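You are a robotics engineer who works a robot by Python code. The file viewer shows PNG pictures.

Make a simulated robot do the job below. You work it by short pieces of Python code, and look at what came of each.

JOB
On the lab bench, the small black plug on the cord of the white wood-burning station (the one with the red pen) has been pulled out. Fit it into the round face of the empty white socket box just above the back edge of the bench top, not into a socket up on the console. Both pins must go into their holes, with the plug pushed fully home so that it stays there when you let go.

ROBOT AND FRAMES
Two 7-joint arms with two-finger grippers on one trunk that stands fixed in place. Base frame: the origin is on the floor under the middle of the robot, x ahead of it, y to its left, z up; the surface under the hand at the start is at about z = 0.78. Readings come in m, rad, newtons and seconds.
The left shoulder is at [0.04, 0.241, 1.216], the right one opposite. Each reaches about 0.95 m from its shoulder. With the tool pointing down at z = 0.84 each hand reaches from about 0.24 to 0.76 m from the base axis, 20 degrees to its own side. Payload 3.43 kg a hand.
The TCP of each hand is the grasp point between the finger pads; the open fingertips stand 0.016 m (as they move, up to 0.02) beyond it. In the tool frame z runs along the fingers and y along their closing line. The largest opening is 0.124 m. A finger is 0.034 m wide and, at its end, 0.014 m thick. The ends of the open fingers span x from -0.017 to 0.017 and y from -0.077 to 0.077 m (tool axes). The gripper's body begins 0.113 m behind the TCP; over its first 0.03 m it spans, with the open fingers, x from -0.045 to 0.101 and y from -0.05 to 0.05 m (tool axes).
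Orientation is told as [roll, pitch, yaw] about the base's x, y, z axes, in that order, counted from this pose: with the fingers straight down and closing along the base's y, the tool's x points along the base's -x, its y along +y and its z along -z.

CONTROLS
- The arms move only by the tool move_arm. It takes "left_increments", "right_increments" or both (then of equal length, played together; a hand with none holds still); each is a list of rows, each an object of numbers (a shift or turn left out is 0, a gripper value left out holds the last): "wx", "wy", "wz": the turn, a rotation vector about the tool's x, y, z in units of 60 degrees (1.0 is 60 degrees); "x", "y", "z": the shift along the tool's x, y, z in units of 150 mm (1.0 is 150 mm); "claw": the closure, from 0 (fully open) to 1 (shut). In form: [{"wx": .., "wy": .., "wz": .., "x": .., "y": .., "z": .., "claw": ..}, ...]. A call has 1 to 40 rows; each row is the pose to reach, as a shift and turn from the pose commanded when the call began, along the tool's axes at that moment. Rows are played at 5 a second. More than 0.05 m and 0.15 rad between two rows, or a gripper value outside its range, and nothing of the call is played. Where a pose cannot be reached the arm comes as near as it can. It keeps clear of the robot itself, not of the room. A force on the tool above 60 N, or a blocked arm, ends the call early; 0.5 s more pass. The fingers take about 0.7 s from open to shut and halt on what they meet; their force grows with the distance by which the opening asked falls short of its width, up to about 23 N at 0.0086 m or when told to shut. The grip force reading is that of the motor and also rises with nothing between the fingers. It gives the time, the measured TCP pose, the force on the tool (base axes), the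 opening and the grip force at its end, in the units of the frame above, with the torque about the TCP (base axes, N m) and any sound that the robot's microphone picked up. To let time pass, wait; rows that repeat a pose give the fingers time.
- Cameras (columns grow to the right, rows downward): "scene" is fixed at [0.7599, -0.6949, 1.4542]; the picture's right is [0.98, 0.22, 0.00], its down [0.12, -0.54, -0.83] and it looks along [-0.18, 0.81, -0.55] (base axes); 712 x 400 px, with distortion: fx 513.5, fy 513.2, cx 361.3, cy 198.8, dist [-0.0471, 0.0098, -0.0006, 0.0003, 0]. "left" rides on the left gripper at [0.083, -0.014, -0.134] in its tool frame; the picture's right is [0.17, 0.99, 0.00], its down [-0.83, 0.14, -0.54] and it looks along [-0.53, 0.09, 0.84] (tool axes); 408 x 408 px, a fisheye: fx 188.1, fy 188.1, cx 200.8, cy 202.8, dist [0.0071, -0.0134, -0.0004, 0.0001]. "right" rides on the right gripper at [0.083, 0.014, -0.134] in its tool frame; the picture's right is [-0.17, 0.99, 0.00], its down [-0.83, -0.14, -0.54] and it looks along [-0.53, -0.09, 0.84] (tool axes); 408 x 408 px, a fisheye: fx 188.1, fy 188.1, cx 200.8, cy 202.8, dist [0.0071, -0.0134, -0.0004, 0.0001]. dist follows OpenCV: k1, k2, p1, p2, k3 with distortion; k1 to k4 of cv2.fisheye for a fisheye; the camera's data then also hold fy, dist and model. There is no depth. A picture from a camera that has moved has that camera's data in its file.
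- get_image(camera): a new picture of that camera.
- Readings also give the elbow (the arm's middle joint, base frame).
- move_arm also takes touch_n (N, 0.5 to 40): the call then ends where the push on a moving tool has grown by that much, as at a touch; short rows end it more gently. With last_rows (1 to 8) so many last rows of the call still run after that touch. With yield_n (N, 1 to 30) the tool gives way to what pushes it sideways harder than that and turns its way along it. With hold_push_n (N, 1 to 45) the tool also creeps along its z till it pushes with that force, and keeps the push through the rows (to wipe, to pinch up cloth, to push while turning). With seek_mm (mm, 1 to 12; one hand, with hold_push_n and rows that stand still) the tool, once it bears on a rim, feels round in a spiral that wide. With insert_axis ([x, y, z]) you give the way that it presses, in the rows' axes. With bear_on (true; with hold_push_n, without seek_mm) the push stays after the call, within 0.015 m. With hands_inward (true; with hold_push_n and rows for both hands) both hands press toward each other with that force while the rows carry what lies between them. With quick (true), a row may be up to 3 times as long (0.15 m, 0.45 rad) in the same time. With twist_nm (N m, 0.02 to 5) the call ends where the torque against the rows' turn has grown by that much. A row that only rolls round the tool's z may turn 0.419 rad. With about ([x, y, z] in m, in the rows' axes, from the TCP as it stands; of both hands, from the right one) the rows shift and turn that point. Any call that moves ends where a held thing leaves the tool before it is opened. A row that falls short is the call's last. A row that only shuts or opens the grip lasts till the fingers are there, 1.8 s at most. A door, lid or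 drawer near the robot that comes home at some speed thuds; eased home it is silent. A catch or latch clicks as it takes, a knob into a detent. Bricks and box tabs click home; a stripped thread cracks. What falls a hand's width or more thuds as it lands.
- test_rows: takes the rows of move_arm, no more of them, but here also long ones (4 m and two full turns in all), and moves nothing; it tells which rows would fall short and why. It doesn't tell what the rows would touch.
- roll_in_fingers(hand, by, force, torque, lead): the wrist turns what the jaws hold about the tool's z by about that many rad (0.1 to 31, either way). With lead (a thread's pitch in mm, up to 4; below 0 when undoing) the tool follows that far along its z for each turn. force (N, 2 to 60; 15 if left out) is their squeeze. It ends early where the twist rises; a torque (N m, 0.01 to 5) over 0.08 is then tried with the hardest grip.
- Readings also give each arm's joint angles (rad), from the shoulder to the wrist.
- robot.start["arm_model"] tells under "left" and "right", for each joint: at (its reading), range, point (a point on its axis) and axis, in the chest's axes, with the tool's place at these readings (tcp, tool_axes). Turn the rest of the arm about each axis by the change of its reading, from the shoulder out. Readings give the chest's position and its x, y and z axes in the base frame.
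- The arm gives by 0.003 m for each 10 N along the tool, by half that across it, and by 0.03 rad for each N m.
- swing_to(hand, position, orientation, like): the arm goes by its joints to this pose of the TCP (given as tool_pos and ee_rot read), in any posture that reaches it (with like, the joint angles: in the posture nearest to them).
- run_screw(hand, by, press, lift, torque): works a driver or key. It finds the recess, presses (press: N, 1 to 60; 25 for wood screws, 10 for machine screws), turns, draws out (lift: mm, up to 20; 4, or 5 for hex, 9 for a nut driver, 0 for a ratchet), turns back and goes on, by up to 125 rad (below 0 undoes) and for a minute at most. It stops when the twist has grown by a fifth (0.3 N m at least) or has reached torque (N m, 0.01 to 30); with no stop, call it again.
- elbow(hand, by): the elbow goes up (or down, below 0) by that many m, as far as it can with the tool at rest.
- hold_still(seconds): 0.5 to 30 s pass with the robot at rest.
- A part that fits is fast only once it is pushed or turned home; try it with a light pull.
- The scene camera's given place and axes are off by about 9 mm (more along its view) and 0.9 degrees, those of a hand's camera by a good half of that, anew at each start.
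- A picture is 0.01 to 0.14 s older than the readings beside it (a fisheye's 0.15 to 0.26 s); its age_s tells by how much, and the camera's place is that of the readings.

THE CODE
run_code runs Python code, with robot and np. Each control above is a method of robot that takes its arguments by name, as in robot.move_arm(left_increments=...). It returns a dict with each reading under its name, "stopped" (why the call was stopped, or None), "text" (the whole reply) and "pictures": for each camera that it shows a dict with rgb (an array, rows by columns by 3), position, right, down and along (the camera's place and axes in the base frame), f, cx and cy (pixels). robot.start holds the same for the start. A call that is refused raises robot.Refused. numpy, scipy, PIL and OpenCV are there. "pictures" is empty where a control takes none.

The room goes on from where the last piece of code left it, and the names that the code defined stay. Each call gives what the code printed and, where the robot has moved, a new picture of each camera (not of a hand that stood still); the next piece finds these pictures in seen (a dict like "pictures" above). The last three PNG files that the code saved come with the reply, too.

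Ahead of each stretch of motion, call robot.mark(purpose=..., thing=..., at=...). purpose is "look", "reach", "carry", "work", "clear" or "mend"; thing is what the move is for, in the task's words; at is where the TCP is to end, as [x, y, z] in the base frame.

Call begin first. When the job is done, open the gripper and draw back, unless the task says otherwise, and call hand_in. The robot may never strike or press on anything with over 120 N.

Request:
begin()

```text
The code runs in /workdir/runs/start0.
t: 0.0
left_tool_pos: [0.3781, 0.172, 1.1457]
left_ee_rot: [-0.001, 0.0, 0.116]
left_force: [-0.5, 0.2, 0.6]
left_wrist_torque: [0.02, 0.0, 0.0]
left_finger_gap: 0.124
left_gripper_force: 0.1
left_joint angles: [1.92, 0.815, -1.421, 2.154, -1.918, 2.201, -2.402]
left_elbow: [0.2954, 0.4877, 1.3115]
right_tool_pos: [0.3265, -0.0933, 1.18]
right_ee_rot: [-0.001, 0.0, 0.115]
right_force: [0.4, -0.3, -0.8]
right_wrist_torque: [-0.01, 0.03, 0.02]
right_finger_gap: 0.1239
right_gripper_force: 0.1
right_joint angles: [1.909, 0.572, -1.25, 2.164, -1.861, 2.271, -2.375]
right_elbow: [0.3399, -0.4144, 1.3322]
chest position: [-0.0006, 0.0005, 1.2162]
chest axes: [[1.0, 0.0, 0.0], [0.0, 1.0, 0.0], [0.0, 0.0, 1.0]]
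at 0 s; pictures: scene, right, left
```

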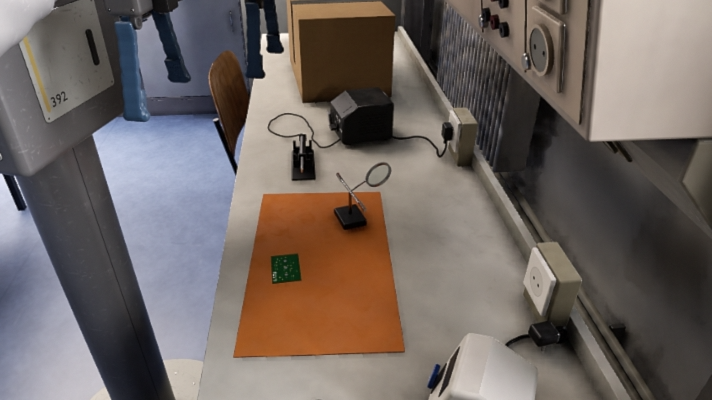

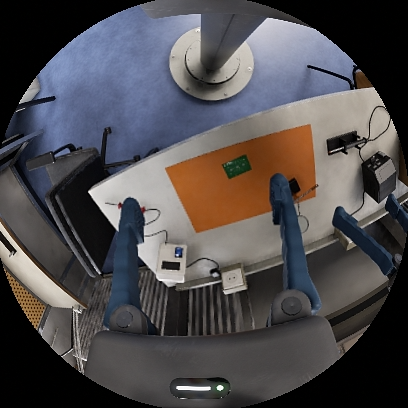

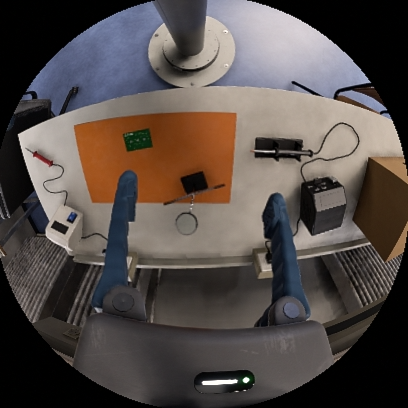

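```python
import cv2, json
from PIL import Image
S=robot.start
print(S.keys())
for k,p in S['pictures'].items():
    print(k,{a:b for a,b in p.items() if a!='rgb'})
print(S['arm_model'])
def crop(p,box,s,name):
    im=Image.fromarray(p['rgb']).crop(box); im=im.resize((im.width*s,im.height*s),Image.BICUBIC); im.save(name)
P0=S['pictures']
crop(P0['scene'],(480,220,620,380),7,'a.png')
crop(P0['right'],(140,220,270,310),8,'b.png')
crop(P0['left'],(20,180,150,290),8,'c.png')
```

```text
dict_keys(['stopped', 'text', 't', 'left_tool_pos', 'left_ee_rot', 'left_force', 'left_wrist_torque', 'left_finger_gap', 'left_gripper_force', 'left_joint angles', 'left_elbow', 'right_tool_pos', 'right_ee_rot', 'right_force', 'right_wrist_torque', 'right_finger_gap', 'right_gripper_force', 'right_joint angles', 'right_elbow', 'chest position', 'chest axes', 'pictures', 'arm_model'])
scene {'position': array([ 0.7599, -0.6949,  1.4542]), 'right': array([0.9759, 0.218 , 0.    ]), 'down': array([ 0.1204, -0.539 , -0.8336]), 'along': array([-0.1818,  0.8136, -0.5523]), 'f': 513.5, 'cx': 361.3, 'cy': 198.8, 'fy': 513.2, 'dist': array([-0.0471,  0.0098, -0.0006,  0.0003,  0.    ]), 'model': 'radial', 'age_s': 0.024}
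right {'position': array([ 0.2443, -0.0897,  1.3132]), 'right': array([5.010e-02, 9.988e-01, 2.000e-04]), 'down': array([ 0.8417, -0.0423,  0.5382]), 'along': array([ 0.5375, -0.0268, -0.8428]), 'f': 188.1, 'cx': 200.8, 'cy': 202.8, 'fy': 188.1, 'dist': array([ 0.0071, -0.0134, -0.0004,  0.0001]), 'model': 'fisheye', 'age_s': 0.161}
left {'position': array([0.2968, 0.1484, 1.28  ]), 'right': array([-0.2789,  0.9603, -0.0018]), 'down': array([0.808 , 0.2357, 0.54  ]), 'along': array([ 0.5189,  0.1492, -0.8416]), 'f': 188.1, 'cx': 200.8, 'cy': 202.8, 'fy': 188.1, 'dist': array([ 0.0071, -0.0134, -0.0004,  0.0001]), 'model': 'fisheye', 'age_s': 0.244}
{'left': {'at': [1.92056, 0.81507, -1.42157, 2.15374, -1.91777, 2.20103, -2.40245], 'range': [[-1.15192, 2.96706], [-0.40143, 2.56563], [-2.56563, 2.56563], [0.03491, 2.51327], [-2.86234, 2.86234], [-2.86234, 2.86234], [-3.00197, 3.00197]], 'point': [[0.04, 0.1683, 0.0], [0.04, 0.2412, 0.0], [0.1108, 0.3212, 0.0258], [0.2955, 0.4866, 0.0981], [0.3409, 0.391, 0.1315], [0.3787, 0.1722, 0.1752], [0.3787, 0.1722, 0.1202]], 'axis': [[0.0, -1.0, 0.0], [-0.3426, 0.0, 0.9395], [-0.6444, -0.7277, -0.235], [0.4405, -0.102, -0.892], [-0.1672, 0.9668, -0.1931], [0.505, 0.7043, 0.4989], [0.0004, 0.0015, 1.0]], 'slides': [False, False, False, False, False, False, False], 'tcp': [0.3786, 0.1719, -0.0698], 'tool_axes': [[-0.9932, -0.1166, 0.0006], [-0.1166, 0.9932, -0.0014], [-0.0004, -0.0015, -1.0]]}, 'right': {'at': [1.90904, 0.57194, -1.24983, 2.16334, -1.86035, 2.26998, -2.37487], 'range': [[-1.15192, 2.96706], [-0.40143, 2.56563], [-2.56563, 2.56563], [0.03491, 2.51327], [-2.86234, 2.86234], [-2.86234, 2.86234], [-3.00197, 3.00197]], 'point': [[0.04, -0.1684, 0.0], [0.04, -0.2413, 0.0], [0.1272, -0.3007, 0.0307], [0.3424, -0.4146, 0.1168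], [0.3559, -0.312, 0.157], [0.327, -0.0939, 0.2096], [0.327, -0.0939, 0.1546]], 'axis': [[0.0, -1.0, 0.0], [0.3319, 0.0, -0.9433], [0.7932, -0.5413, 0.2791], [-0.4761, -0.2653, 0.8384], [-0.1279, 0.9642, 0.2324], [-0.6683, 0.5507, -0.5001], [-0.0001, 0.0, -1.0]], 'slides': [False, False, False, False, False, False, False], 'tcp': [0.327, -0.0939, -0.0354], 'tool_axes': [[-0.9934, -0.1146, 0.0001], [-0.1146, 0.9934, 0.0], [-0.0001, 0.0, -1.0]]}}
at 0 s; pictures: a.png, b.png, c.png
```

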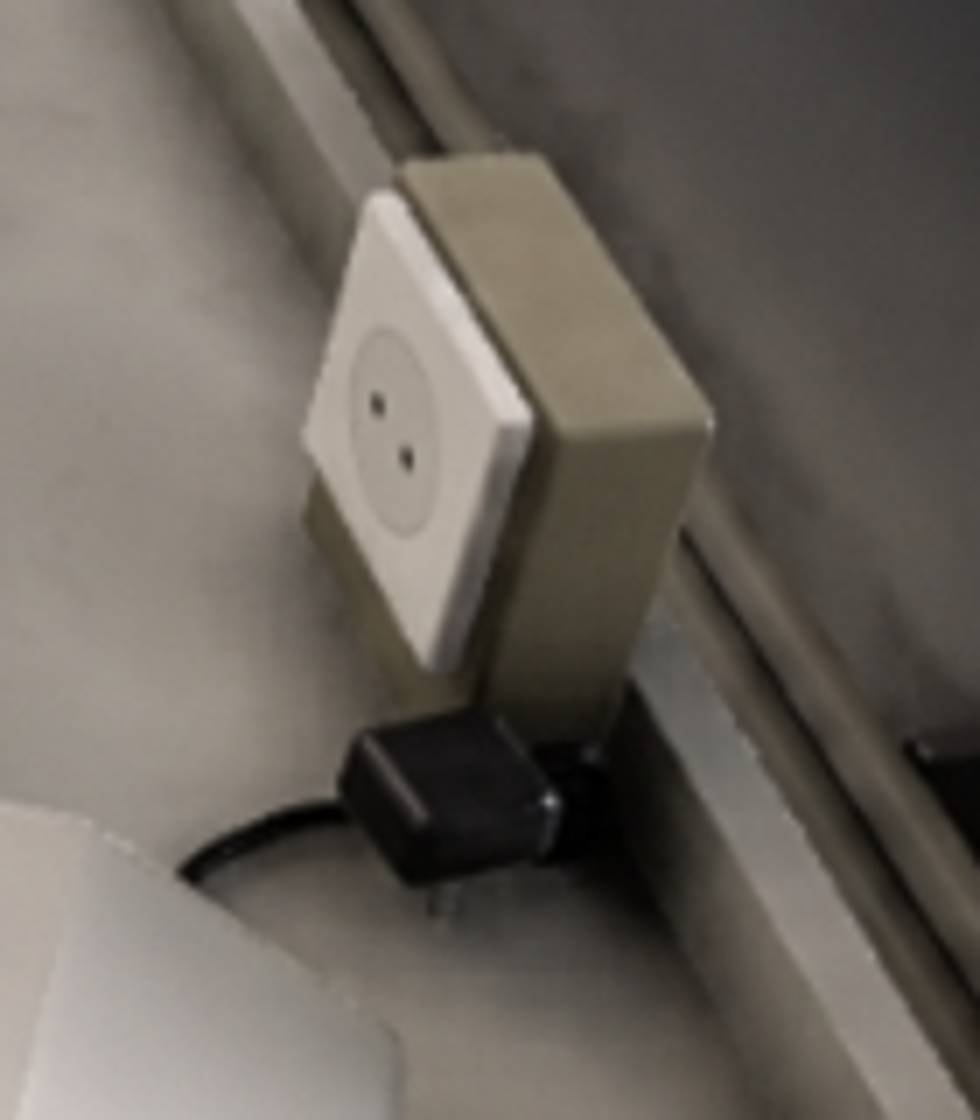

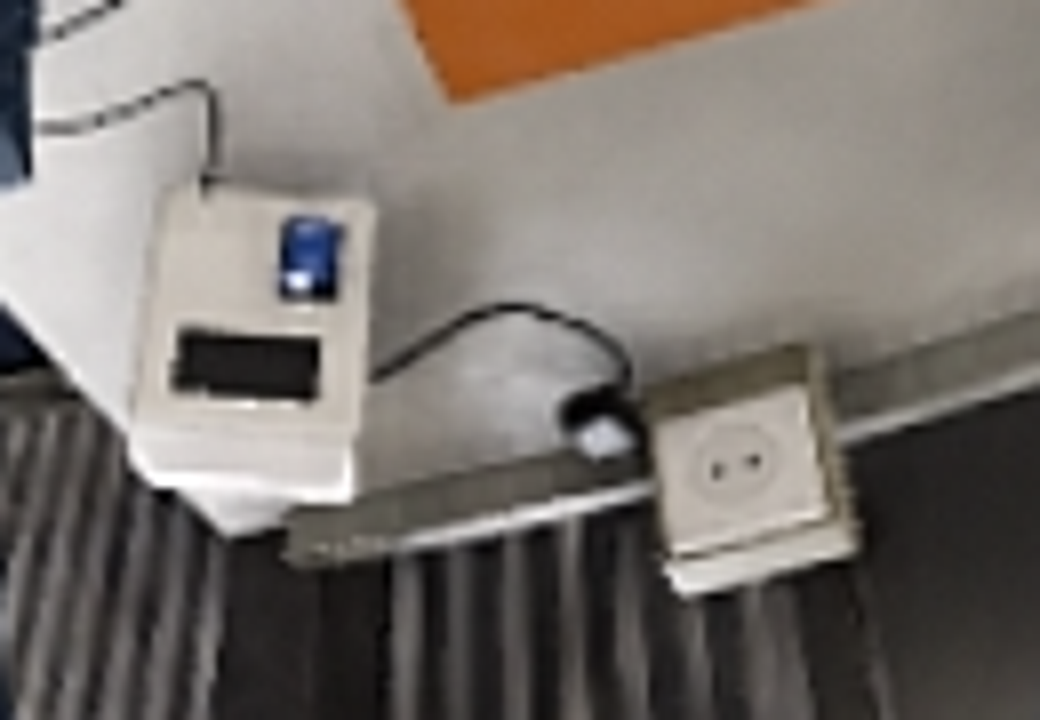

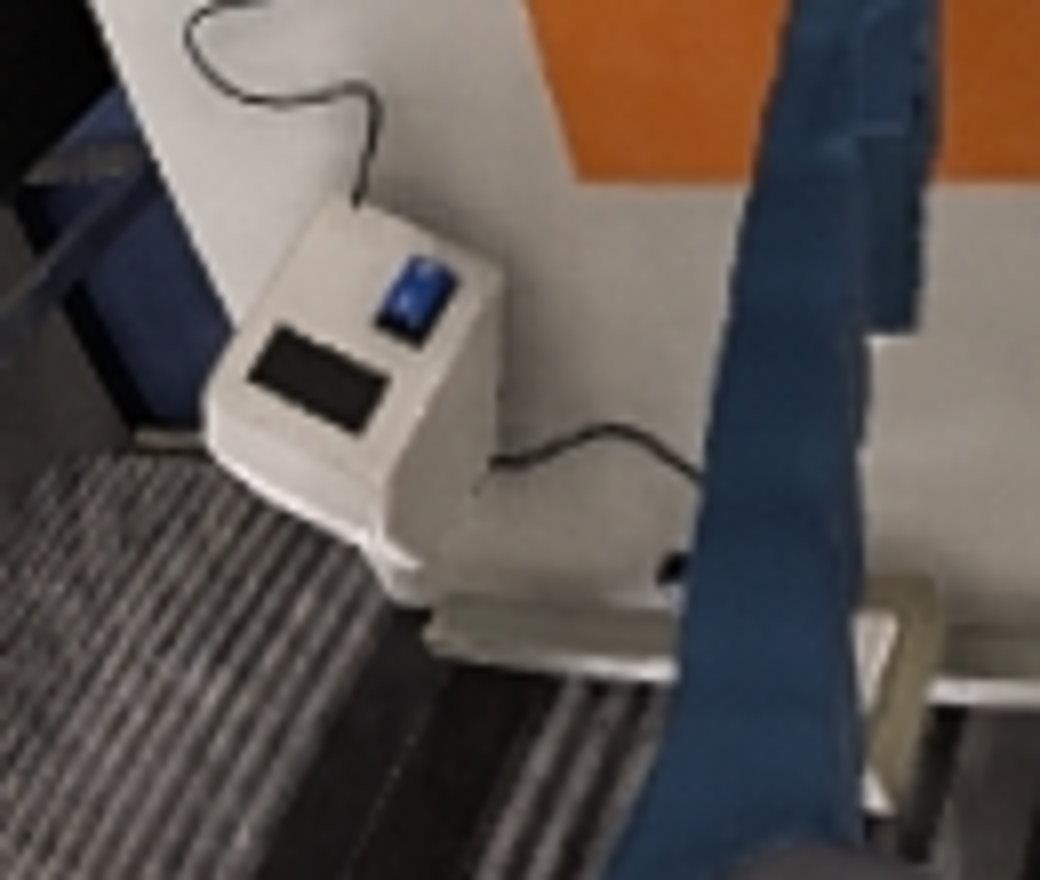

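```python
from scipy.spatial.transform import Rotation as Rot
np.set_printoptions(precision=4,suppress=True,linewidth=150)
def K(p): return np.array([[p['f'],0,p['cx']],[0,p.get('fy',p['f']),p['cy']],[0,0,1.]])
def Rc(p): return np.array([p['right'],p['down'],p['along']]).T
def ray(p,uv):
    a=np.array(uv,float).reshape(1,1,2)
    if p['model']=='fisheye':
        x=(a[0,0,0]-p['cx'])/p['f']; y=(a[0,0,1]-p['cy'])/p['fy']; td=np.hypot(x,y); t=td; k=p['dist']
        for _ in range(30): t=td/(1+k[0]*t**2+k[1]*t**4+k[2]*t**6+k[3]*t**8)
        d=np.array([np.sin(t)*x/max(td,1e-9),np.sin(t)*y/max(td,1e-9),np.cos(t)])
    else:
        n=cv2.undistortPoints(a,K(p),p['dist'])[0,0]; d=np.array([n[0],n[1],1])
    d=Rc(p)@d; return np.array(p['position']),d/np.linalg.norm(d)
def proj(p,X):
    c=np.linalg.solve(Rc(p),np.array(X)-p['position'])
    if p['model']=='fisheye':
        r=np.hypot(c[0],c[1]); t=np.arctan2(r,c[2]); k=p['dist']; td=t*(1+k[0]*t**2+k[1]*t**4+k[2]*t**6+k[3]*t**8)
        return np.array([p['cx']+p['f']*td*c[0]/r,p['cy']+p['fy']*td*c[1]/r])
    return cv2.projectPoints(c.reshape(1,1,3),np.zeros(3),np.zeros(3),K(p),p['dist'])[0][0,0]
def onz(p,uv,z):
    o,d=ray(p,uv); return o+d*(z-o[2])/d[2]
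def tri(*obs):
    A=np.zeros((3,3));b=np.zeros(3)
    for p,uv in obs:
        o,d=ray(p,uv); M=np.eye(3)-np.outer(d,d); A+=M;b+=M@o
    X=np.linalg.solve(A,b); return X,[proj(p,X)-uv for p,uv in obs]
def cp(box,s,u,v): return np.array([box[0]+(u+.5)/s-.5,box[1]+(v+.5)/s-.5])
sc=lambda u,v:(P0['scene'],cp((480,220),7,u,v))
ri=lambda u,v:(P0['right'],cp((140,220),8,u,v))
print('hole L',tri(sc(377,404),ri(754,461)))
print('hole R',tri(sc(407,459),ri(717,470)))
print('plug top',tri(sc(455,765),ri(602,436)))
print('plate TR',tri(sc(505,425),ri(672,553)))
print('plate TL',tri(sc(370,197),ri(830,515)))
print('plate BL',tri(sc(303,438),ri(805,385)))
print('plate BR',tri(sc(425,668),ri(656,425)))
print('mat', tri((P0['scene'],np.array([404,351])),ri(452,104),(P0['left'],cp((20,180),8,578,182))))
print('mat', tri((P0['scene'],np.array([233.5,357])),(P0['right'],np.array([165,167.5])),(P0['left'],np.array([74,125.]))))
print('mat', tri((P0['scene'],np.array([263,193.5])),(P0['right'],np.array([310.5,124.5])),(P0['left'],np.array([236.5,113.]))))
def avg(cam,n=8):
    ps=[robot.get_image(camera=cam)['pictures'][cam] for _ in range(n)]
    p=dict(ps[-1]); p['f32']=np.mean([q['rgb'].astype(float) for q in ps],0); p['rgb']=p['f32'].round().astype(np.uint8); return p
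def crop(p,box,s,name,g=1.0,pts=None):
    a=p.get('f32',p['rgb']).astype(np.float32)[box[1]:box[3],box[0]:box[2]]
    a=cv2.resize(a,None,fx=s,fy=s,interpolation=cv2.INTER_CUBIC)
    a=(255*(np.clip(a,0,255)/255)**g).astype(np.uint8).copy()
    if pts is not None:
        for X in pts:
            uv=proj(p,X) if len(X)==3 else X
            cv2.circle(a,(int((uv[0]+.5-box[0])*s),int((uv[1]+.5-box[1])*s)),3,(255,0,0),-1)
    Image.fromarray(a).save(name)
A0={c:avg(c) for c in ['scene','right','left']}
crop(A0['scene'],(500,305,585,365),12,'a.png',0.5)
crop(A0['right'],(190,250,250,300),16,'b.png',0.6)
crop(A0['scene'],(420,95,490,175),12,'c.png',0.6)
```

```text
hole L (array([0.9069, 0.0135, 0.8579]), [array([ 0.8798, -1.3801]), array([-0.3918, -0.5258])])
hole R (array([ 0.9129, -0.0056,  0.8581]), [array([ 0.8712, -1.3452]), array([-0.3753, -0.5045])])
plug top (array([ 0.9285, -0.0647,  0.8192]), [array([ 1.3102, -1.8515]), array([-0.5074, -0.6598])])
plate TR (array([ 0.9265, -0.033 ,  0.8983]), [array([ 1.4763, -2.3856]), array([-0.6221, -0.8581])])
plate TL (array([0.9003, 0.0463, 0.8983]), [array([ 1.3213, -2.2898]), array([-0.6447, -0.8822])])
plate BL (array([0.8976, 0.0455, 0.8163]), [array([ 0.9358, -1.4276]), array([-0.4288, -0.5584])])
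plate BR (array([ 0.9231, -0.0346,  0.8184]), [array([ 0.9415, -1.3552]), array([-0.3792, -0.4964])])
mat (array([ 0.7075, -0.1325,  0.7864]), [array([ 1.0254, -1.1411]), array([-0.5346, -0.686 ]), array([0.0199, 0.2299])])
mat (array([ 0.4432, -0.2073,  0.7873]), [array([ 2.2613, -0.3699]), array([ 0.133 , -1.3866]), array([-0.938 ,  0.2751])])
mat (array([0.3129, 0.2426, 0.7954]), [array([-0.0599,  1.0789]), array([1.5841, 0.2855]), array([-1.1076, -0.42  ])])
at 0 s; pictures: a.png, b.png, c.png
```

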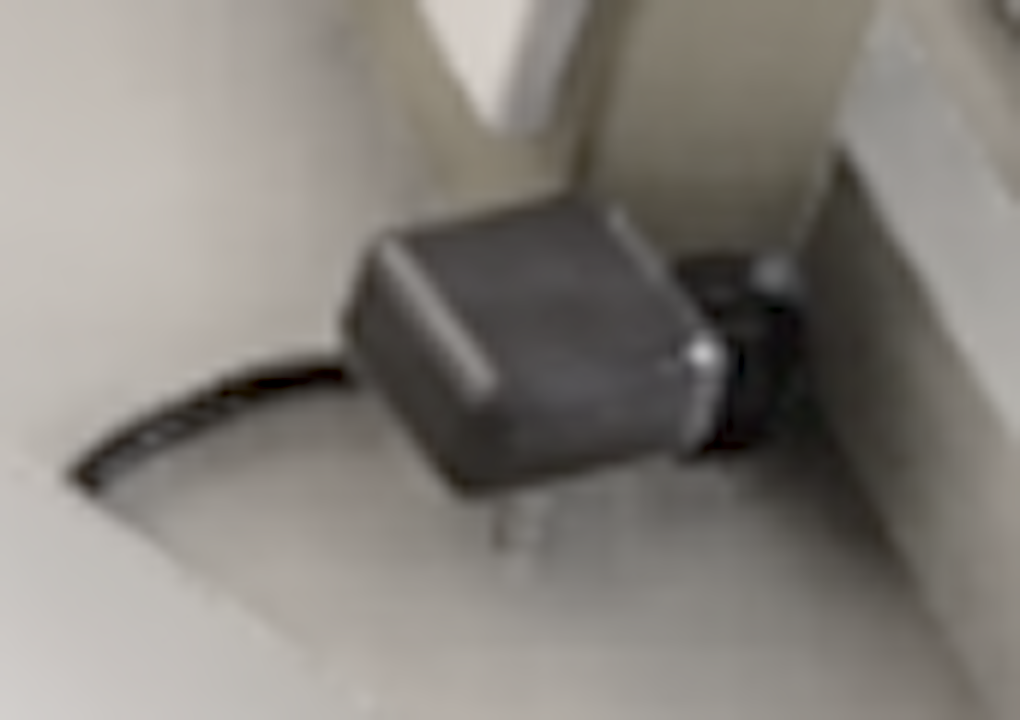

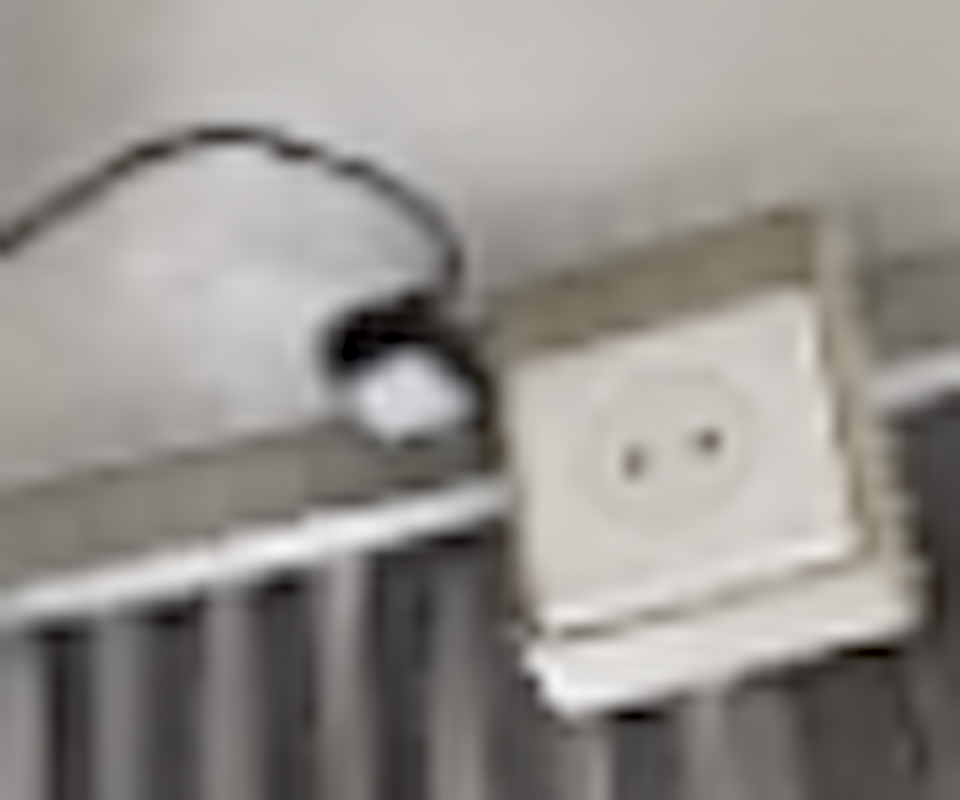

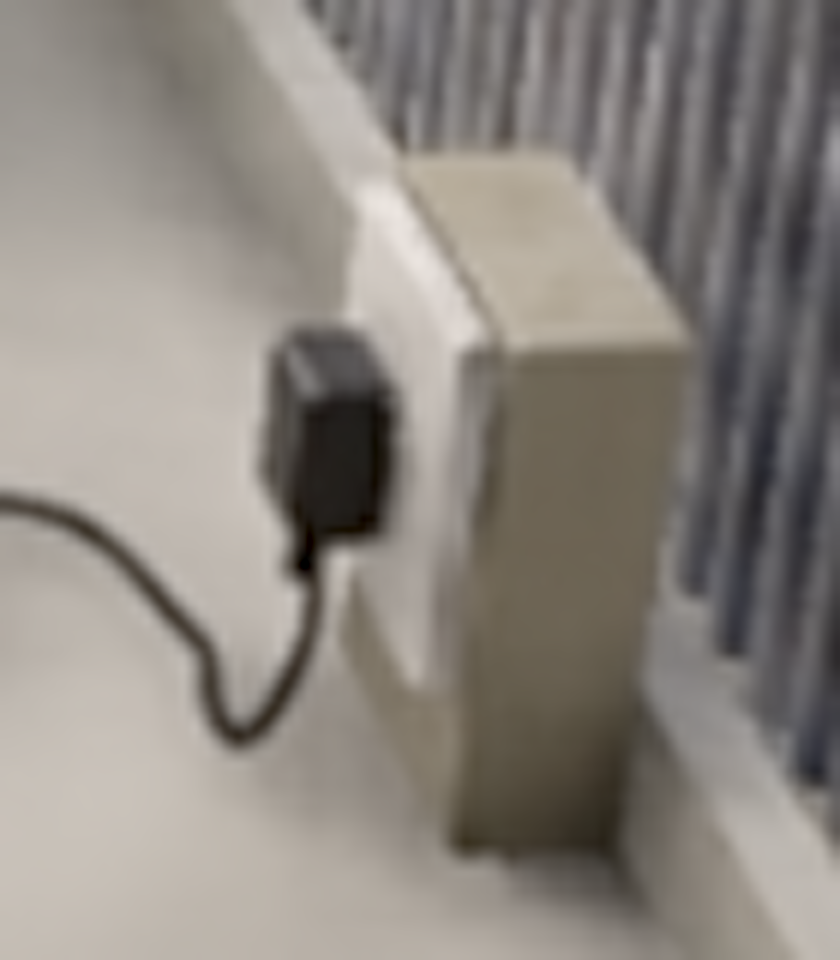

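```python
crop(A0['scene'],(0,0,712,400),2,'a.png',0.8)
crop(A0['right'],(0,0,408,408),3,'b.png',0.8)
crop(A0['left'],(0,0,408,408),3,'c.png',0.8)
for uv in [(372,380),(440,335),(510,307),(580,325),(620,355),(630,390),(378,205),(165,190),(355,498),(130,460)]:
    print(uv,onz(*ri(*uv),0.785))
for uv in [(492,465),(610,428),(700,478)]:
    print(uv,onz(P0['left'],cp((20,180),8,*uv),0.785))
for uv in [(185,875),(260,825),(340,810)]:
    print(uv,onz(*sc(*uv),0.785))
```

```text
(372, 380) [ 0.9201 -0.1898  0.785 ]
(440, 335) [ 0.881  -0.1486  0.785 ]
(510, 307) [ 0.8592 -0.1098  0.785 ]
(580, 325) [ 0.8766 -0.0727  0.785 ]
(620, 355) [ 0.9044 -0.0509  0.785 ]
(630, 390) [ 0.9372 -0.0448  0.785 ]
(378, 205) [ 0.7782 -0.1721  0.785 ]
(165, 190) [ 0.7653 -0.2786  0.785 ]
(355, 498) [ 1.0422 -0.2135  0.785 ]
(130, 460) [ 1.0032 -0.3494  0.785 ]
(492, 465) [ 0.9165 -0.2072  0.785 ]
(610, 428) [ 0.8578 -0.127   0.785 ]
(700, 478) [ 0.8749 -0.0768  0.785 ]
(185, 875) [ 0.8697 -0.0848  0.785 ]
(260, 825) [ 0.8875 -0.0652  0.785 ]
(340, 810) [ 0.9067 -0.0563  0.785 ]
at 0 s; pictures: a.png, b.png, c.png
```

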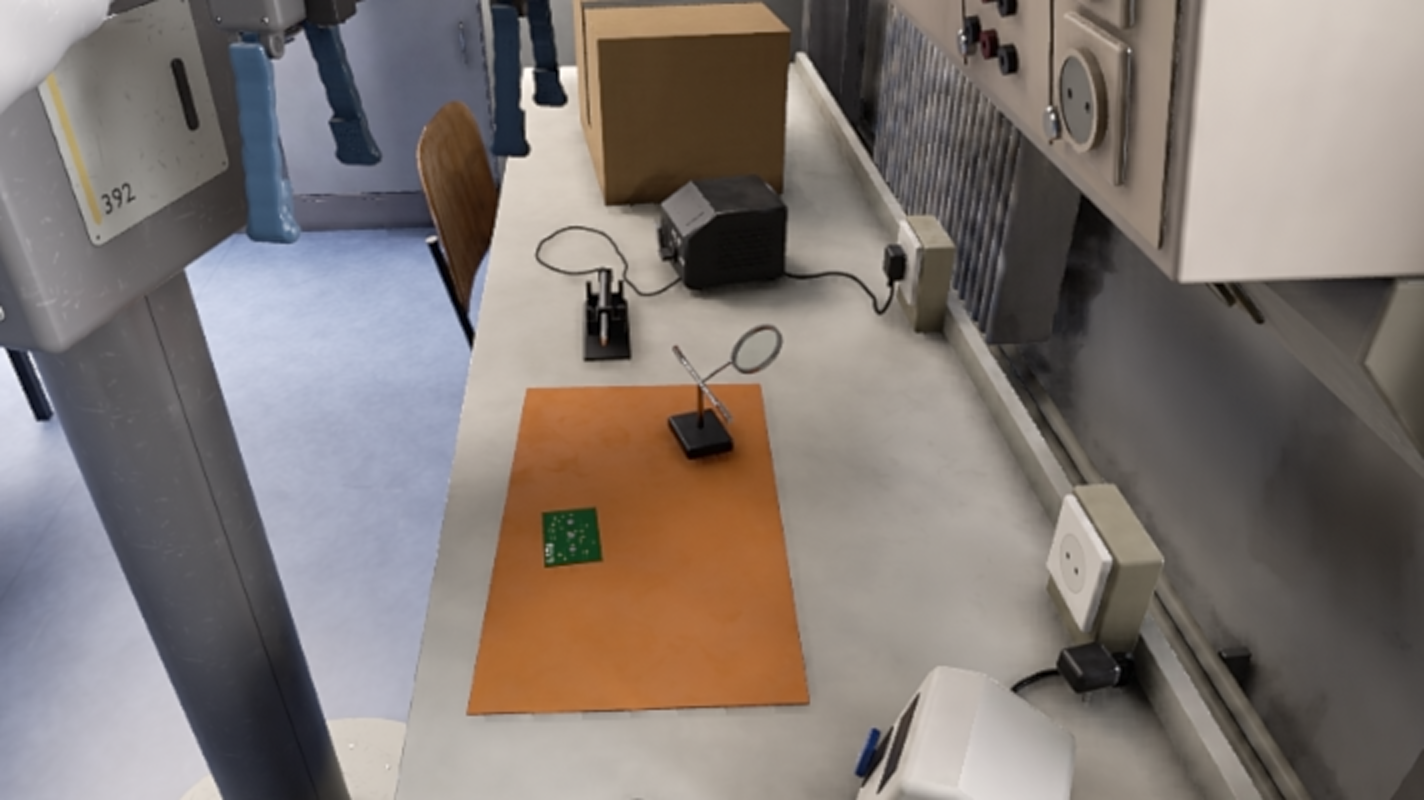

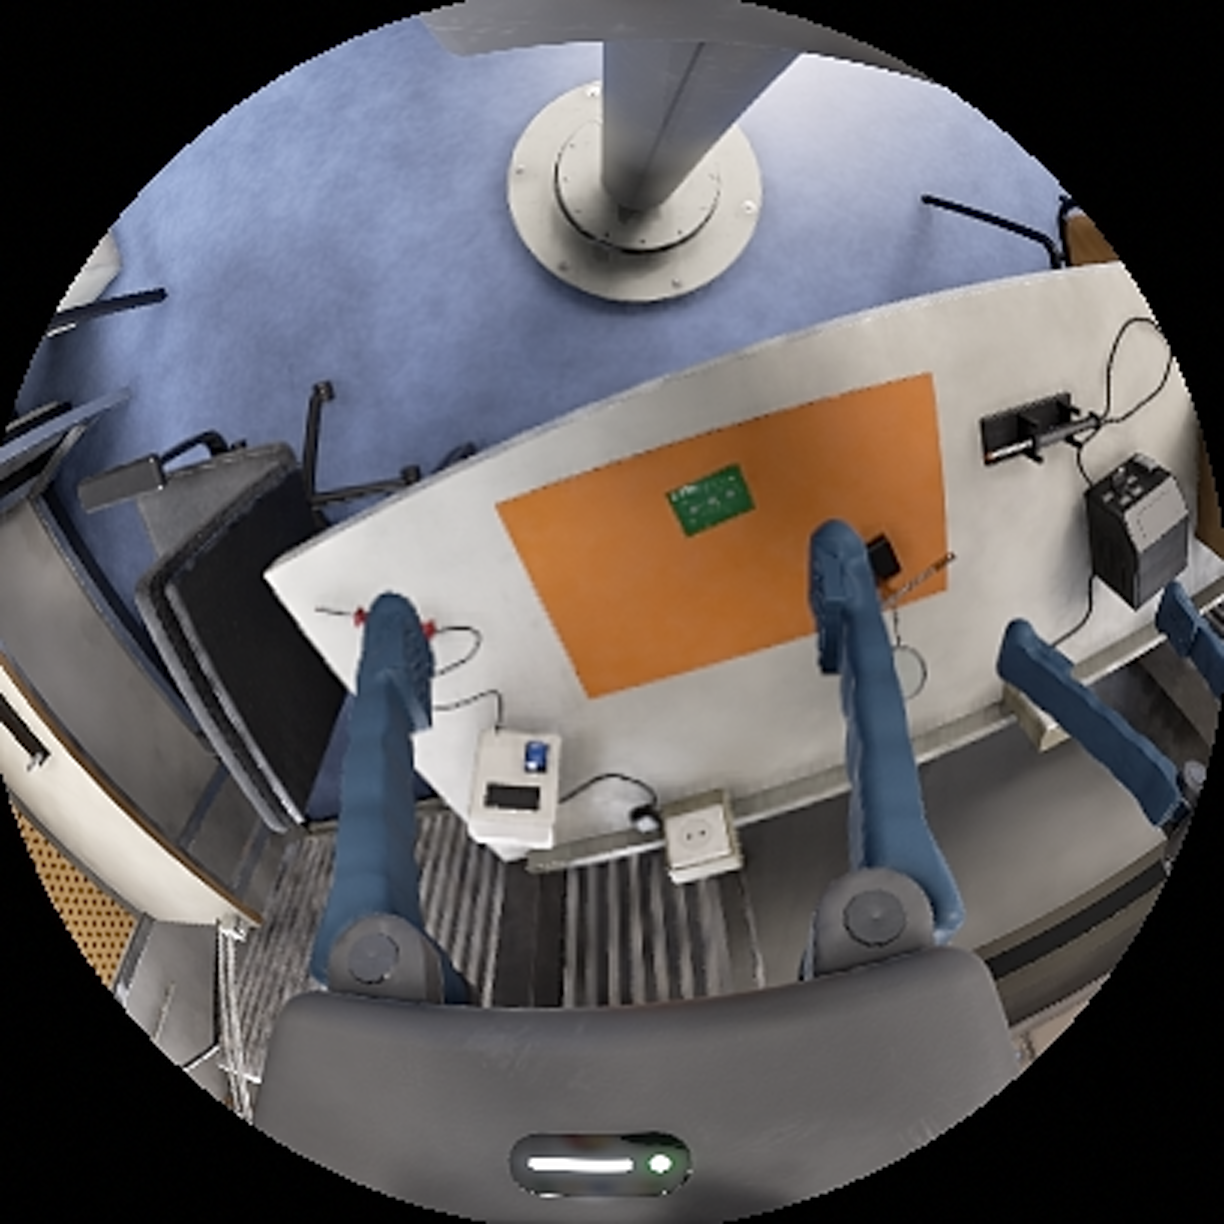

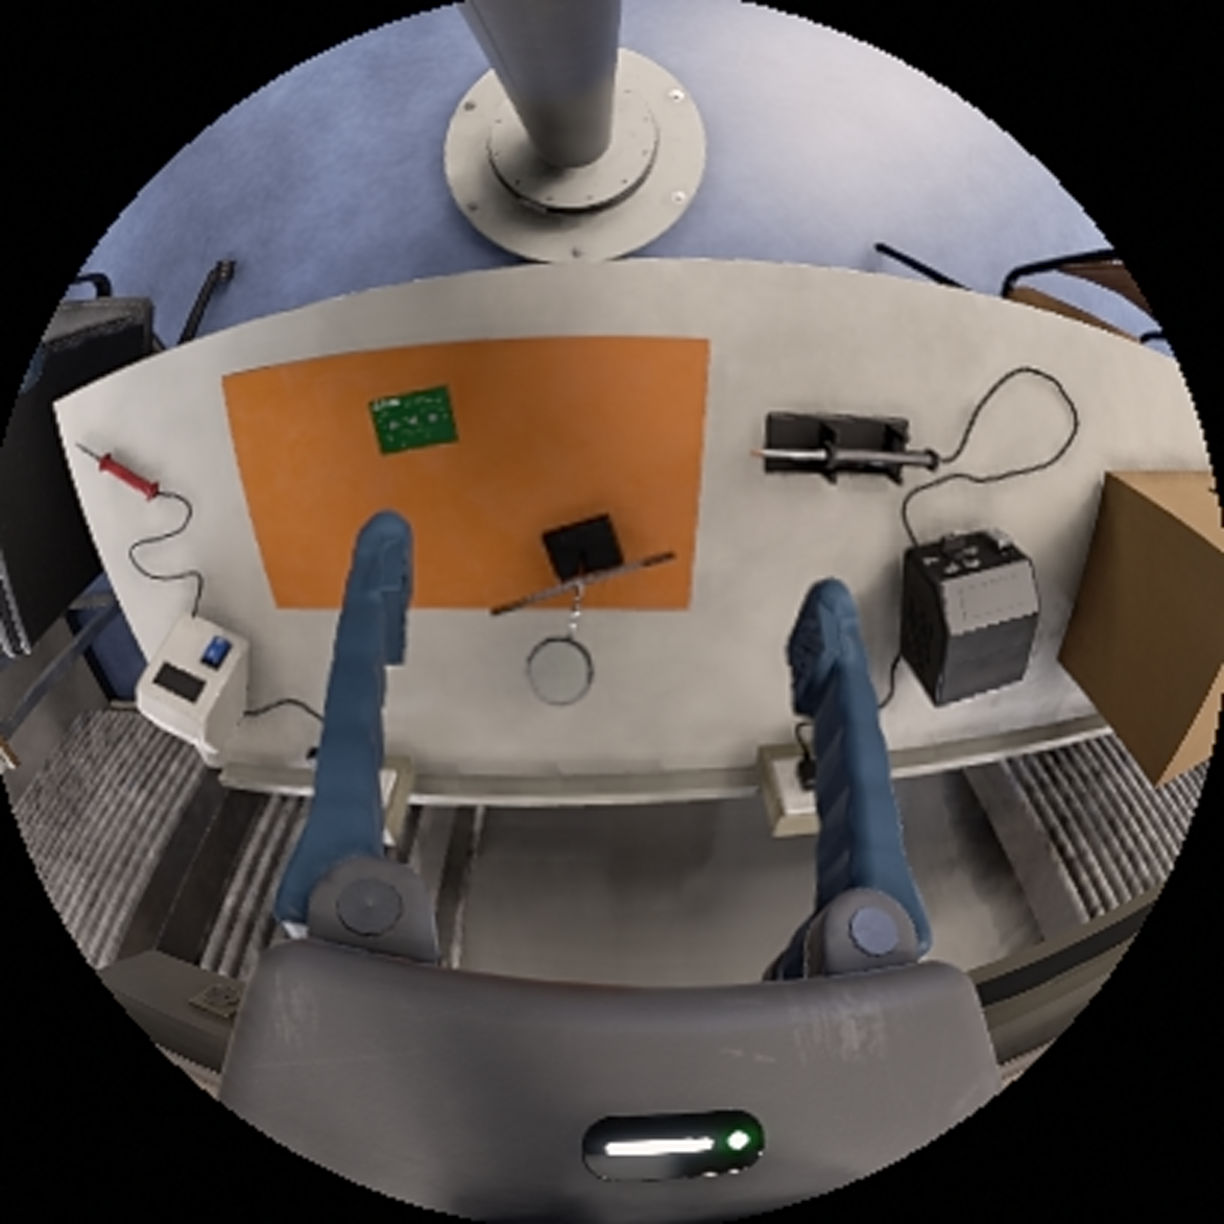

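```python
from scipy.optimize import least_squares
R0=np.diag([-1.,1,-1])
def Rtool(rpy): return Rot.from_euler('xyz',rpy).as_matrix()@R0
def rpy_of(R): return Rot.from_matrix(R@R0.T).as_euler('xyz')
def adj(p,d):
    q=dict(p); R=Rc(p); u,_,vt=np.linalg.svd(R); R=u@vt
    q['position']=p['position']+R@d[:3]; R2=R@Rot.from_rotvec(d[3:]).as_matrix()
    q['right'],q['down'],q['along']=R2.T; return q
s2=lambda u,v:('scene',A0['scene'],cp((0,0),2,u,v)); r3=lambda u,v:('right',A0['right'],cp((0,0),3,u,v)); l3=lambda u,v:('left',A0['left'],cp((0,0),3,u,v))
F={'m1':[s2(467,714),r3(495,504),l3(222,377)],'m2':[s2(809,703),r3(590,699),l3(276,608)],'m3':[s2(527,388),r3(932,373),l3(710,339)],'m4':[s2(761,384),r3(948,589),l3(690,610)],
'p1':[s2(545,567),r3(666,487),l3(368,399)],'p2':[s2(602,562),r3(688,537),l3(382,454)],'p3':[s2(596,507),r3(755,510),l3(458,440)],'p4':[s2(542,511),r3(736,463),l3(447,386)],
'tc':[r3(264,572),l3(54,403)],'lens':[s2(757,349),l3(560,670)],
'hL':[('scene',)+sc(377,404),('right',A0['right'],cp((190,250),16,708,441))],'hR':[('scene',)+sc(407,459),('right',A0['right'],cp((190,250),16,635,462))],
'plug':[('scene',)+sc(455,765),('right',A0['right'],cp((190,250),16,410,395))],
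'boxBL':[('scene',)+sc(303,520),('right',A0['right'],cp((190,250),16,812,205)),('left',A0['left'],cp((20,180),8,915,575))]}
KN=[]
for h,pts in [('right',[(272,238),(360,160)]),('left',[(511,153),(551,103)])]:
    R=Rtool(S[h+'_ee_rot']); t=np.array(S[h+'_tool_pos'])
    for sg,uv in zip([-1,1],pts): KN.append((t+R@np.array([0,sg*0.069,0.016]),s2(*uv),2.0))
KN.append((np.array([0,0,0.015]),r3(635,188),1.5));KN.append((np.array([0,0,0.015]),l3(575,153),1.5))
cams=['scene','right','left']
def BA(F,KN,extra=None,sig=0.5):
    names=list(F); X0=[tri(*[(p,uv) for c,p,uv in F[n]])[0] for n in names]
    def res(x):
        D={c:x[6*i:6*i+6] for i,c in enumerate(cams)}; X=dict(zip(names,x[18:].reshape(-1,3))); r=[]
        for c in cams:
            k=1 if c=='scene' else .55
            r+=list(D[c][:3]/(0.006*k))+list(D[c][3:]/(0.010*k))
        for n in names:
            for c,p,uv in F[n]: r+=list((proj(adj(p,D[c]),X[n])-uv)/(sig*(3 if n in('plug','boxBL') else 1)))
        for Y,(c,p,uv),s in KN: r+=list((proj(adj(p,D[c]),Y)-uv)/s)
        for n in ['m2','m3','m4']: r.append((X[n][2]-X['m1'][2])/0.0005)
        for n in ['p1','p2','p3','p4']: r.append((X[n][2]-X['m1'][2]-0.0016)/0.001)
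        r.append((X['tc'][2]-X['m1'][2]+0.002)/0.002)
        if extra: r+=extra(X)
        return np.array(r)
    o=least_squares(res,np.r_[np.zeros(18),np.ravel(X0)],x_scale=0.01,loss='soft_l1')
    sd=np.sqrt(np.diag(np.linalg.inv(o.jac.T@o.jac)))
    D={c:o.x[6*i:6*i+6] for i,c in enumerate(cams)}; X=dict(zip(names,o.x[18:].reshape(-1,3)))
    print('cost',o.cost,D)
    for i,n in enumerate(names): print(n,X[n],sd[18+3*i:21+3*i],[tuple((proj(adj(p,D[c]),X[n])-uv).round(1).tolist()) for c,p,uv in F[n]])
    for Y,(c,p,uv),s in KN: print((proj(adj(p,D[c]),Y)-uv).round(1),end=' ')
    return D,X
D,X=BA(F,KN)
sh=np.array([0.04,-0.241,1.216])
for n in ['plug','hL','hR']: print(n,np.linalg.norm(X[n]-sh))
AM=S['arm_model']; CH=np.array(S['chest position'])
def fk(h,q,full=False):
    m=AM[h]; T=np.eye(4); pts=[]
    for a,p,ax,qq in zip(m['at'],m['point'],m['axis'],q):
        pts.append(T[:3,:3]@p+T[:3,3]+CH)
        ax=np.array(ax)/np.linalg.norm(ax); R=Rot.from_rotvec(ax*(qq-a)).as_matrix(); M=np.eye(4); M[:3,:3]=R; M[:3,3]=np.array(p)-R@p; T=T@M
    out=(T[:3,:3]@m['tcp']+T[:3,3]+CH, T[:3,:3]@np.array(m['tool_axes']).T)
    return out+(pts,) if full else out
for e in [0.035,0.1,0.2,0.3,0.4,0.6]:
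    q=np.array(AM['right']['at']); q[3]=e; _,_,pts=fk('right',q,True); print(e,np.linalg.norm(pts[5]-pts[1]))
```

```text
cost 14.410275376494003 {'scene': array([-0.0011,  0.    ,  0.0032, -0.0062,  0.0002, -0.0188]), 'right': array([-0.0004, -0.0015, -0.0036,  0.0048, -0.0019,  0.0075]), 'left': array([-0.0001,  0.    , -0.0014,  0.0035,  0.0029, -0.0028])}
m1 [ 0.4445 -0.2116  0.7799] [0.0026 0.0026 0.0037] [(0.1, -0.1), (-0.0, -0.1), (-0.3, -0.1)]
m2 [ 0.7104 -0.1337  0.78  ] [0.0035 0.0032 0.0038] [(0.0, 0.0), (-0.3, -0.1), (0.4, 0.1)]
m3 [0.3099 0.2477 0.7799] [0.0026 0.0035 0.0038] [(0.2, -0.1), (-0.0, -0.1), (-0.1, -0.1)]
m4 [0.5768 0.3263 0.7799] [0.0031 0.0045 0.0038] [(-0.2, -0.1), (-0.0, 0.6), (0.0, -0.1)]
p1 [ 0.442  -0.0369  0.7812] [0.0027 0.0026 0.0038] [(-0.8, -0.0), (0.1, 1.6), (0.1, 0.2)]
p2 [ 0.4929 -0.0156  0.7811] [0.0025 0.0027 0.0038] [(0.1, -0.4), (-0.4, -0.2), (-0.1, 0.1)]
p3 [0.4621 0.0568 0.782 ] [0.0025 0.0028 0.0038] [(0.1, 0.3), (0.2, -0.8), (-0.1, 0.1)]
p4 [0.4126 0.0361 0.7823] [0.0024 0.0028 0.0039] [(0.3, 0.6), (0.8, -0.2), (-0.1, -0.4)]
tc [ 0.5021 -0.5205  0.778 ] [0.004  0.0054 0.0042] [(-0.0, 0.2), (0.1, -0.1)]
lens [0.5942 0.1972 0.9067] [0.0027 0.0035 0.0032] [(-0.1, 0.1), (0.0, 0.1)]
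hL [0.9063 0.0115 0.857 ] [0.0046 0.0044 0.0043] [(-0.0, 0.0), (0.0, 0.0)]
hR [ 0.9124 -0.0077  0.8576] [0.0046 0.0043 0.0043] [(0.0, -0.0), (-0.0, -0.0)]
plug [ 0.9291 -0.0656  0.8175] [0.0056 0.007  0.0075] [(0.1, -0.1), (-0.2, -0.2)]
boxBL [0.9029 0.0463 0.7836] [0.0054 0.0063 0.0065] [(-0.2, 0.1), (-0.8, 0.5), (0.9, 0.3)]
[ 0.1 -1.1] [-1.1  0.1] [-0.4 -0. ] [-0.3  0.3] [ 0.8 -0.5] [ 0.3 -1.6] plug 0.9899854758953271
hL 0.9711335325595244
hR 0.9716046837085104
0.035 0.6999913760887237
0.1 0.7012567062496338
0.2 0.701760207424591
0.3 0.7005136441343729
0.4 0.6975201534081896
0.6 0.6863269045879122
at 0 s; pictures: none, as the robot has not moved
```

```python
C0={c:adj(A0[c],D[c]) for c in cams}
ZT=0.778
print('cord right');
for uv in [(0,245),(130,160),(225,130),(300,148),(370,180),(430,220),(455,260),(448,298)]: print(onz(C0['right'],cp((190,250),16,*uv),ZT+.002))
print('cord left')
for uv in [(492,465),(550,450),(610,428),(660,447),(700,478)]: print(onz(C0['left'],cp((20,180),8,*uv),ZT+.002))
print('cord scene')
for uv in [(80,482),(170,420),(260,382),(345,370)]: print(onz(C0['scene'],cp((500,305),12,*uv),ZT+.002))
print('plug top corners')
for uv in [(385,243),(580,195),(705,352),(488,388)]: print(onz(C0['scene'],cp((500,305),12,*uv),0.817))
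print('station top', tri((C0['scene'],cp((0,0),2,938,668)),(C0['right'],cp((140,220),8,358,440)),(C0['left'],cp((20,180),8,385,485))))
# console lower front edge: intersect plane from scene with rays from hand cams
o,d1=ray(C0['scene'],cp((0,0),2,1177,282)); _,d2=ray(C0['scene'],cp((0,0),2,890,0)); n=np.cross(d1,d2)
for c,uv in [('right',(1040,1075)),('right',(1100,1020)),('left',(1010,1100)),('left',(200,1060))]:
    o2,d=ray(C0[c],cp((0,0),3,*uv)); print('console',o2+d*((o-o2)@n)/(d@n))
def Rap(az,pitch,roll=0):
    az,pitch,roll=np.radians([az,pitch,roll])
    z=np.array([np.cos(az)*np.cos(pitch),np.sin(az)*np.cos(pitch),-np.sin(pitch)])
    x=np.array([np.cos(az)*np.sin(pitch),np.sin(az)*np.sin(pitch),np.cos(pitch)])  # camera on top
    return np.array([x,np.cross(z,x),z]).T@Rot.from_rotvec([0,0,roll]).as_matrix()
last=S
def pose(h='right',r=None):
    r=r or last; return np.array(r[h+'_tool_pos']),Rtool(r[h+'_ee_rot'])
def rows_of(poses,base,claws=None):
    p0,Rb=base; out=[]
    for i,(p,R) in enumerate(poses):
        t=Rb.T@(p-p0)/0.15; w=Rot.from_matrix(Rb.T@R).as_rotvec()/(np.pi/3)
        r=dict(x=float(t[0]),y=float(t[1]),z=float(t[2]),wx=float(w[0]),wy=float(w[1]),wz=float(w[2]))
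        if claws is not None and claws[i] is not None: r['claw']=float(claws[i])
        out.append(r)
    return out
def ease(n): 
    s=np.arange(1,n+1)/n; return 0.5*s+0.5*(3*s**2-2*s**3)
p0,Rs=pose()
print(Rs, Rap(6.6,90,-180))
def path1(p1,az,pit,n=30):
    return [(p0+(np.array(p1)-p0)*np.array([s,s,s**1.5]),Rap(6.6+(az-6.6)*s,90+(pit-90)*s,-180*(1-s))) for s in ease(n)]
pa=path1([0.77,-0.10,0.885],10,42)
t=robot.test_rows(right_increments=rows_of(pa+[(np.array([x,-0.09,0.80]),Rap(10,42)) for x in [0.83,0.84,0.85,0.855,0.86,0.865,0.87,0.88]],pose()))
print(t['text'])
```

```text
cord right
[ 0.9028 -0.177   0.78  ]
[ 0.8675 -0.1382  0.78  ]
[ 0.8565 -0.112   0.78  ]
[ 0.8653 -0.0922  0.78  ]
[ 0.8804 -0.0736  0.78  ]
[ 0.8993 -0.0572  0.78  ]
[ 0.918  -0.0501  0.78  ]
[ 0.9356 -0.052   0.78  ]
cord left
[ 0.9204 -0.2079  0.78  ]
[ 0.8925 -0.1669  0.78  ]
[ 0.8612 -0.1275  0.78  ]
[ 0.8639 -0.0987  0.78  ]
[ 0.8781 -0.0767  0.78  ]
cord scene
[ 0.8739 -0.0801  0.78  ]
[ 0.8863 -0.0658  0.78  ]
[ 0.8989 -0.0557  0.78  ]
[ 0.9108 -0.0506  0.78  ]
plug top corners
[ 0.9086 -0.0613  0.817 ]
[ 0.9356 -0.0458  0.817 ]
[ 0.9504 -0.0713  0.817 ]
[ 0.9212 -0.0846  0.817 ]
station top (array([ 0.803 , -0.1828,  0.9045]), [array([ 1.3182, -1.4586]), array([-0.4209, -0.4322]), array([ 0.0032, -0.166 ])])
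console [0.6227 0.1802 1.32  ]
console [0.6205 0.2478 1.3032]
console [0.5537 0.4775 1.293 ]
console [ 0.7674 -0.0209  1.2606]
[[-0.9934 -0.1147  0.0001]
 [-0.1147  0.9934 -0.001 ]
 [ 0.     -0.001  -1.    ]] [[-0.9934 -0.1149  0.    ]
 [-0.1149  0.9934  0.    ]
 [-0.      0.     -1.    ]]
right hand would fall short: row 37, 38 (row 37: the arm is stretched; short by 0.007 m and 0.0 rad; no clear posture reaches the last pose from here)
at 0 s; pictures: scene
```

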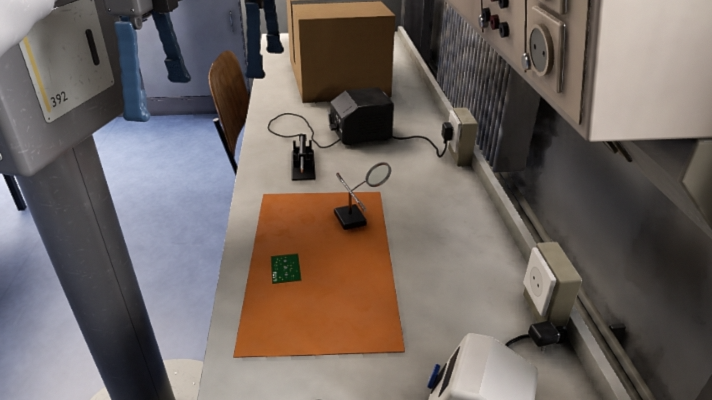

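```python
import re
def probe(p,R,pre=None):
    pre=pa[4::5] if pre is None else pre
    p=np.array(p,float)
    t=robot.test_rows(right_increments=rows_of(pre+[(p-R[:,2]*0.05,R),(p,R)],pose()))
    w=p-R[:,2]*0.245
    return round(float(np.linalg.norm(w-sh)),4),t['text'].split('\n')[0]
for pit in [27,32,37,42]:
    print(pit,probe([0.89,-0.085,0.797],Rap(12,pit)))
for pit in [10,15,21]:
    print(pit,probe([0.895,-0.002,0.86],Rap(16.3,pit)))
for x in [0.86,0.865,0.87,0.875,0.88]:
    print(x,probe([x,-0.085,0.797],Rap(12,33)))
```

```text
27 (0.7156, 'right hand would fall short: row 7, 8 (row 7: joint 5 at its end (1 is at the shoulder); short by 0.051 m and 0.192 rad; no clear posture reaches the last pose from here)')
32 (0.7174, 'right hand would fall short: row 8 (row 8: the arm is stretched; short by 0.019 m and 0.0 rad; no clear posture reaches the last pose from here)')
37 (0.7217, 'right hand would fall short: row 8 (row 8: the arm is stretched; short by 0.021 m and 0.0 rad; no clear posture reaches the last pose from here)')
42 (0.7283, 'right hand would fall short: row 8 (row 8: the arm is stretched; short by 0.029 m and 0.0 rad; no clear posture reaches the last pose from here)')
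10 (0.7185, 'right hand would fall short: row 7, 8 (row 7: joint 5 at its end (1 is at the shoulder); short by 0.092 m and 0.646 rad; no clear posture reaches the last pose from here)')
15 (0.7139, 'right hand would fall short: row 7, 8 (row 7: joint 5 at its end (1 is at the shoulder); short by 0.086 m and 0.506 rad; no clear posture reaches the last pose from here)')
21 (0.7116, 'right hand would fall short: row 7, 8 (row 7: joint 5 at its end (1 is at the shoulder); short by 0.068 m and 0.314 rad; no clear posture reaches the last pose from here)')
0.86 (0.6911, 'right hand would fall short: row 7 (row 7: joint 5 at its end (1 is at the shoulder); short by 0.018 m and 0.035 rad; another posture of the arm reaches the last pose)')
0.865 (0.6955, 'right hand would fall short: row 7 (row 7: joint 5 at its end (1 is at the shoulder); short by 0.015 m and 0.035 rad; another posture of the arm reaches the last pose)')
0.87 (0.7, 'right hand would fall short: row 7 (row 7: joint 5 at its end (1 is at the shoulder); short by 0.01 m and 0.017 rad; another posture of the arm reaches the last pose)')
0.875 (0.7045, 'right hand would fall short: row 8 (row 8: the arm is stretched; short by 0.007 m and 0.0 rad; no clear posture reaches the last pose from here)')
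0.88 (0.709, 'right hand would fall short: row 8 (row 8: the arm is stretched; short by 0.008 m and 0.0 rad; no clear posture reaches the last pose from here)')
at 0 s; pictures: scene
```

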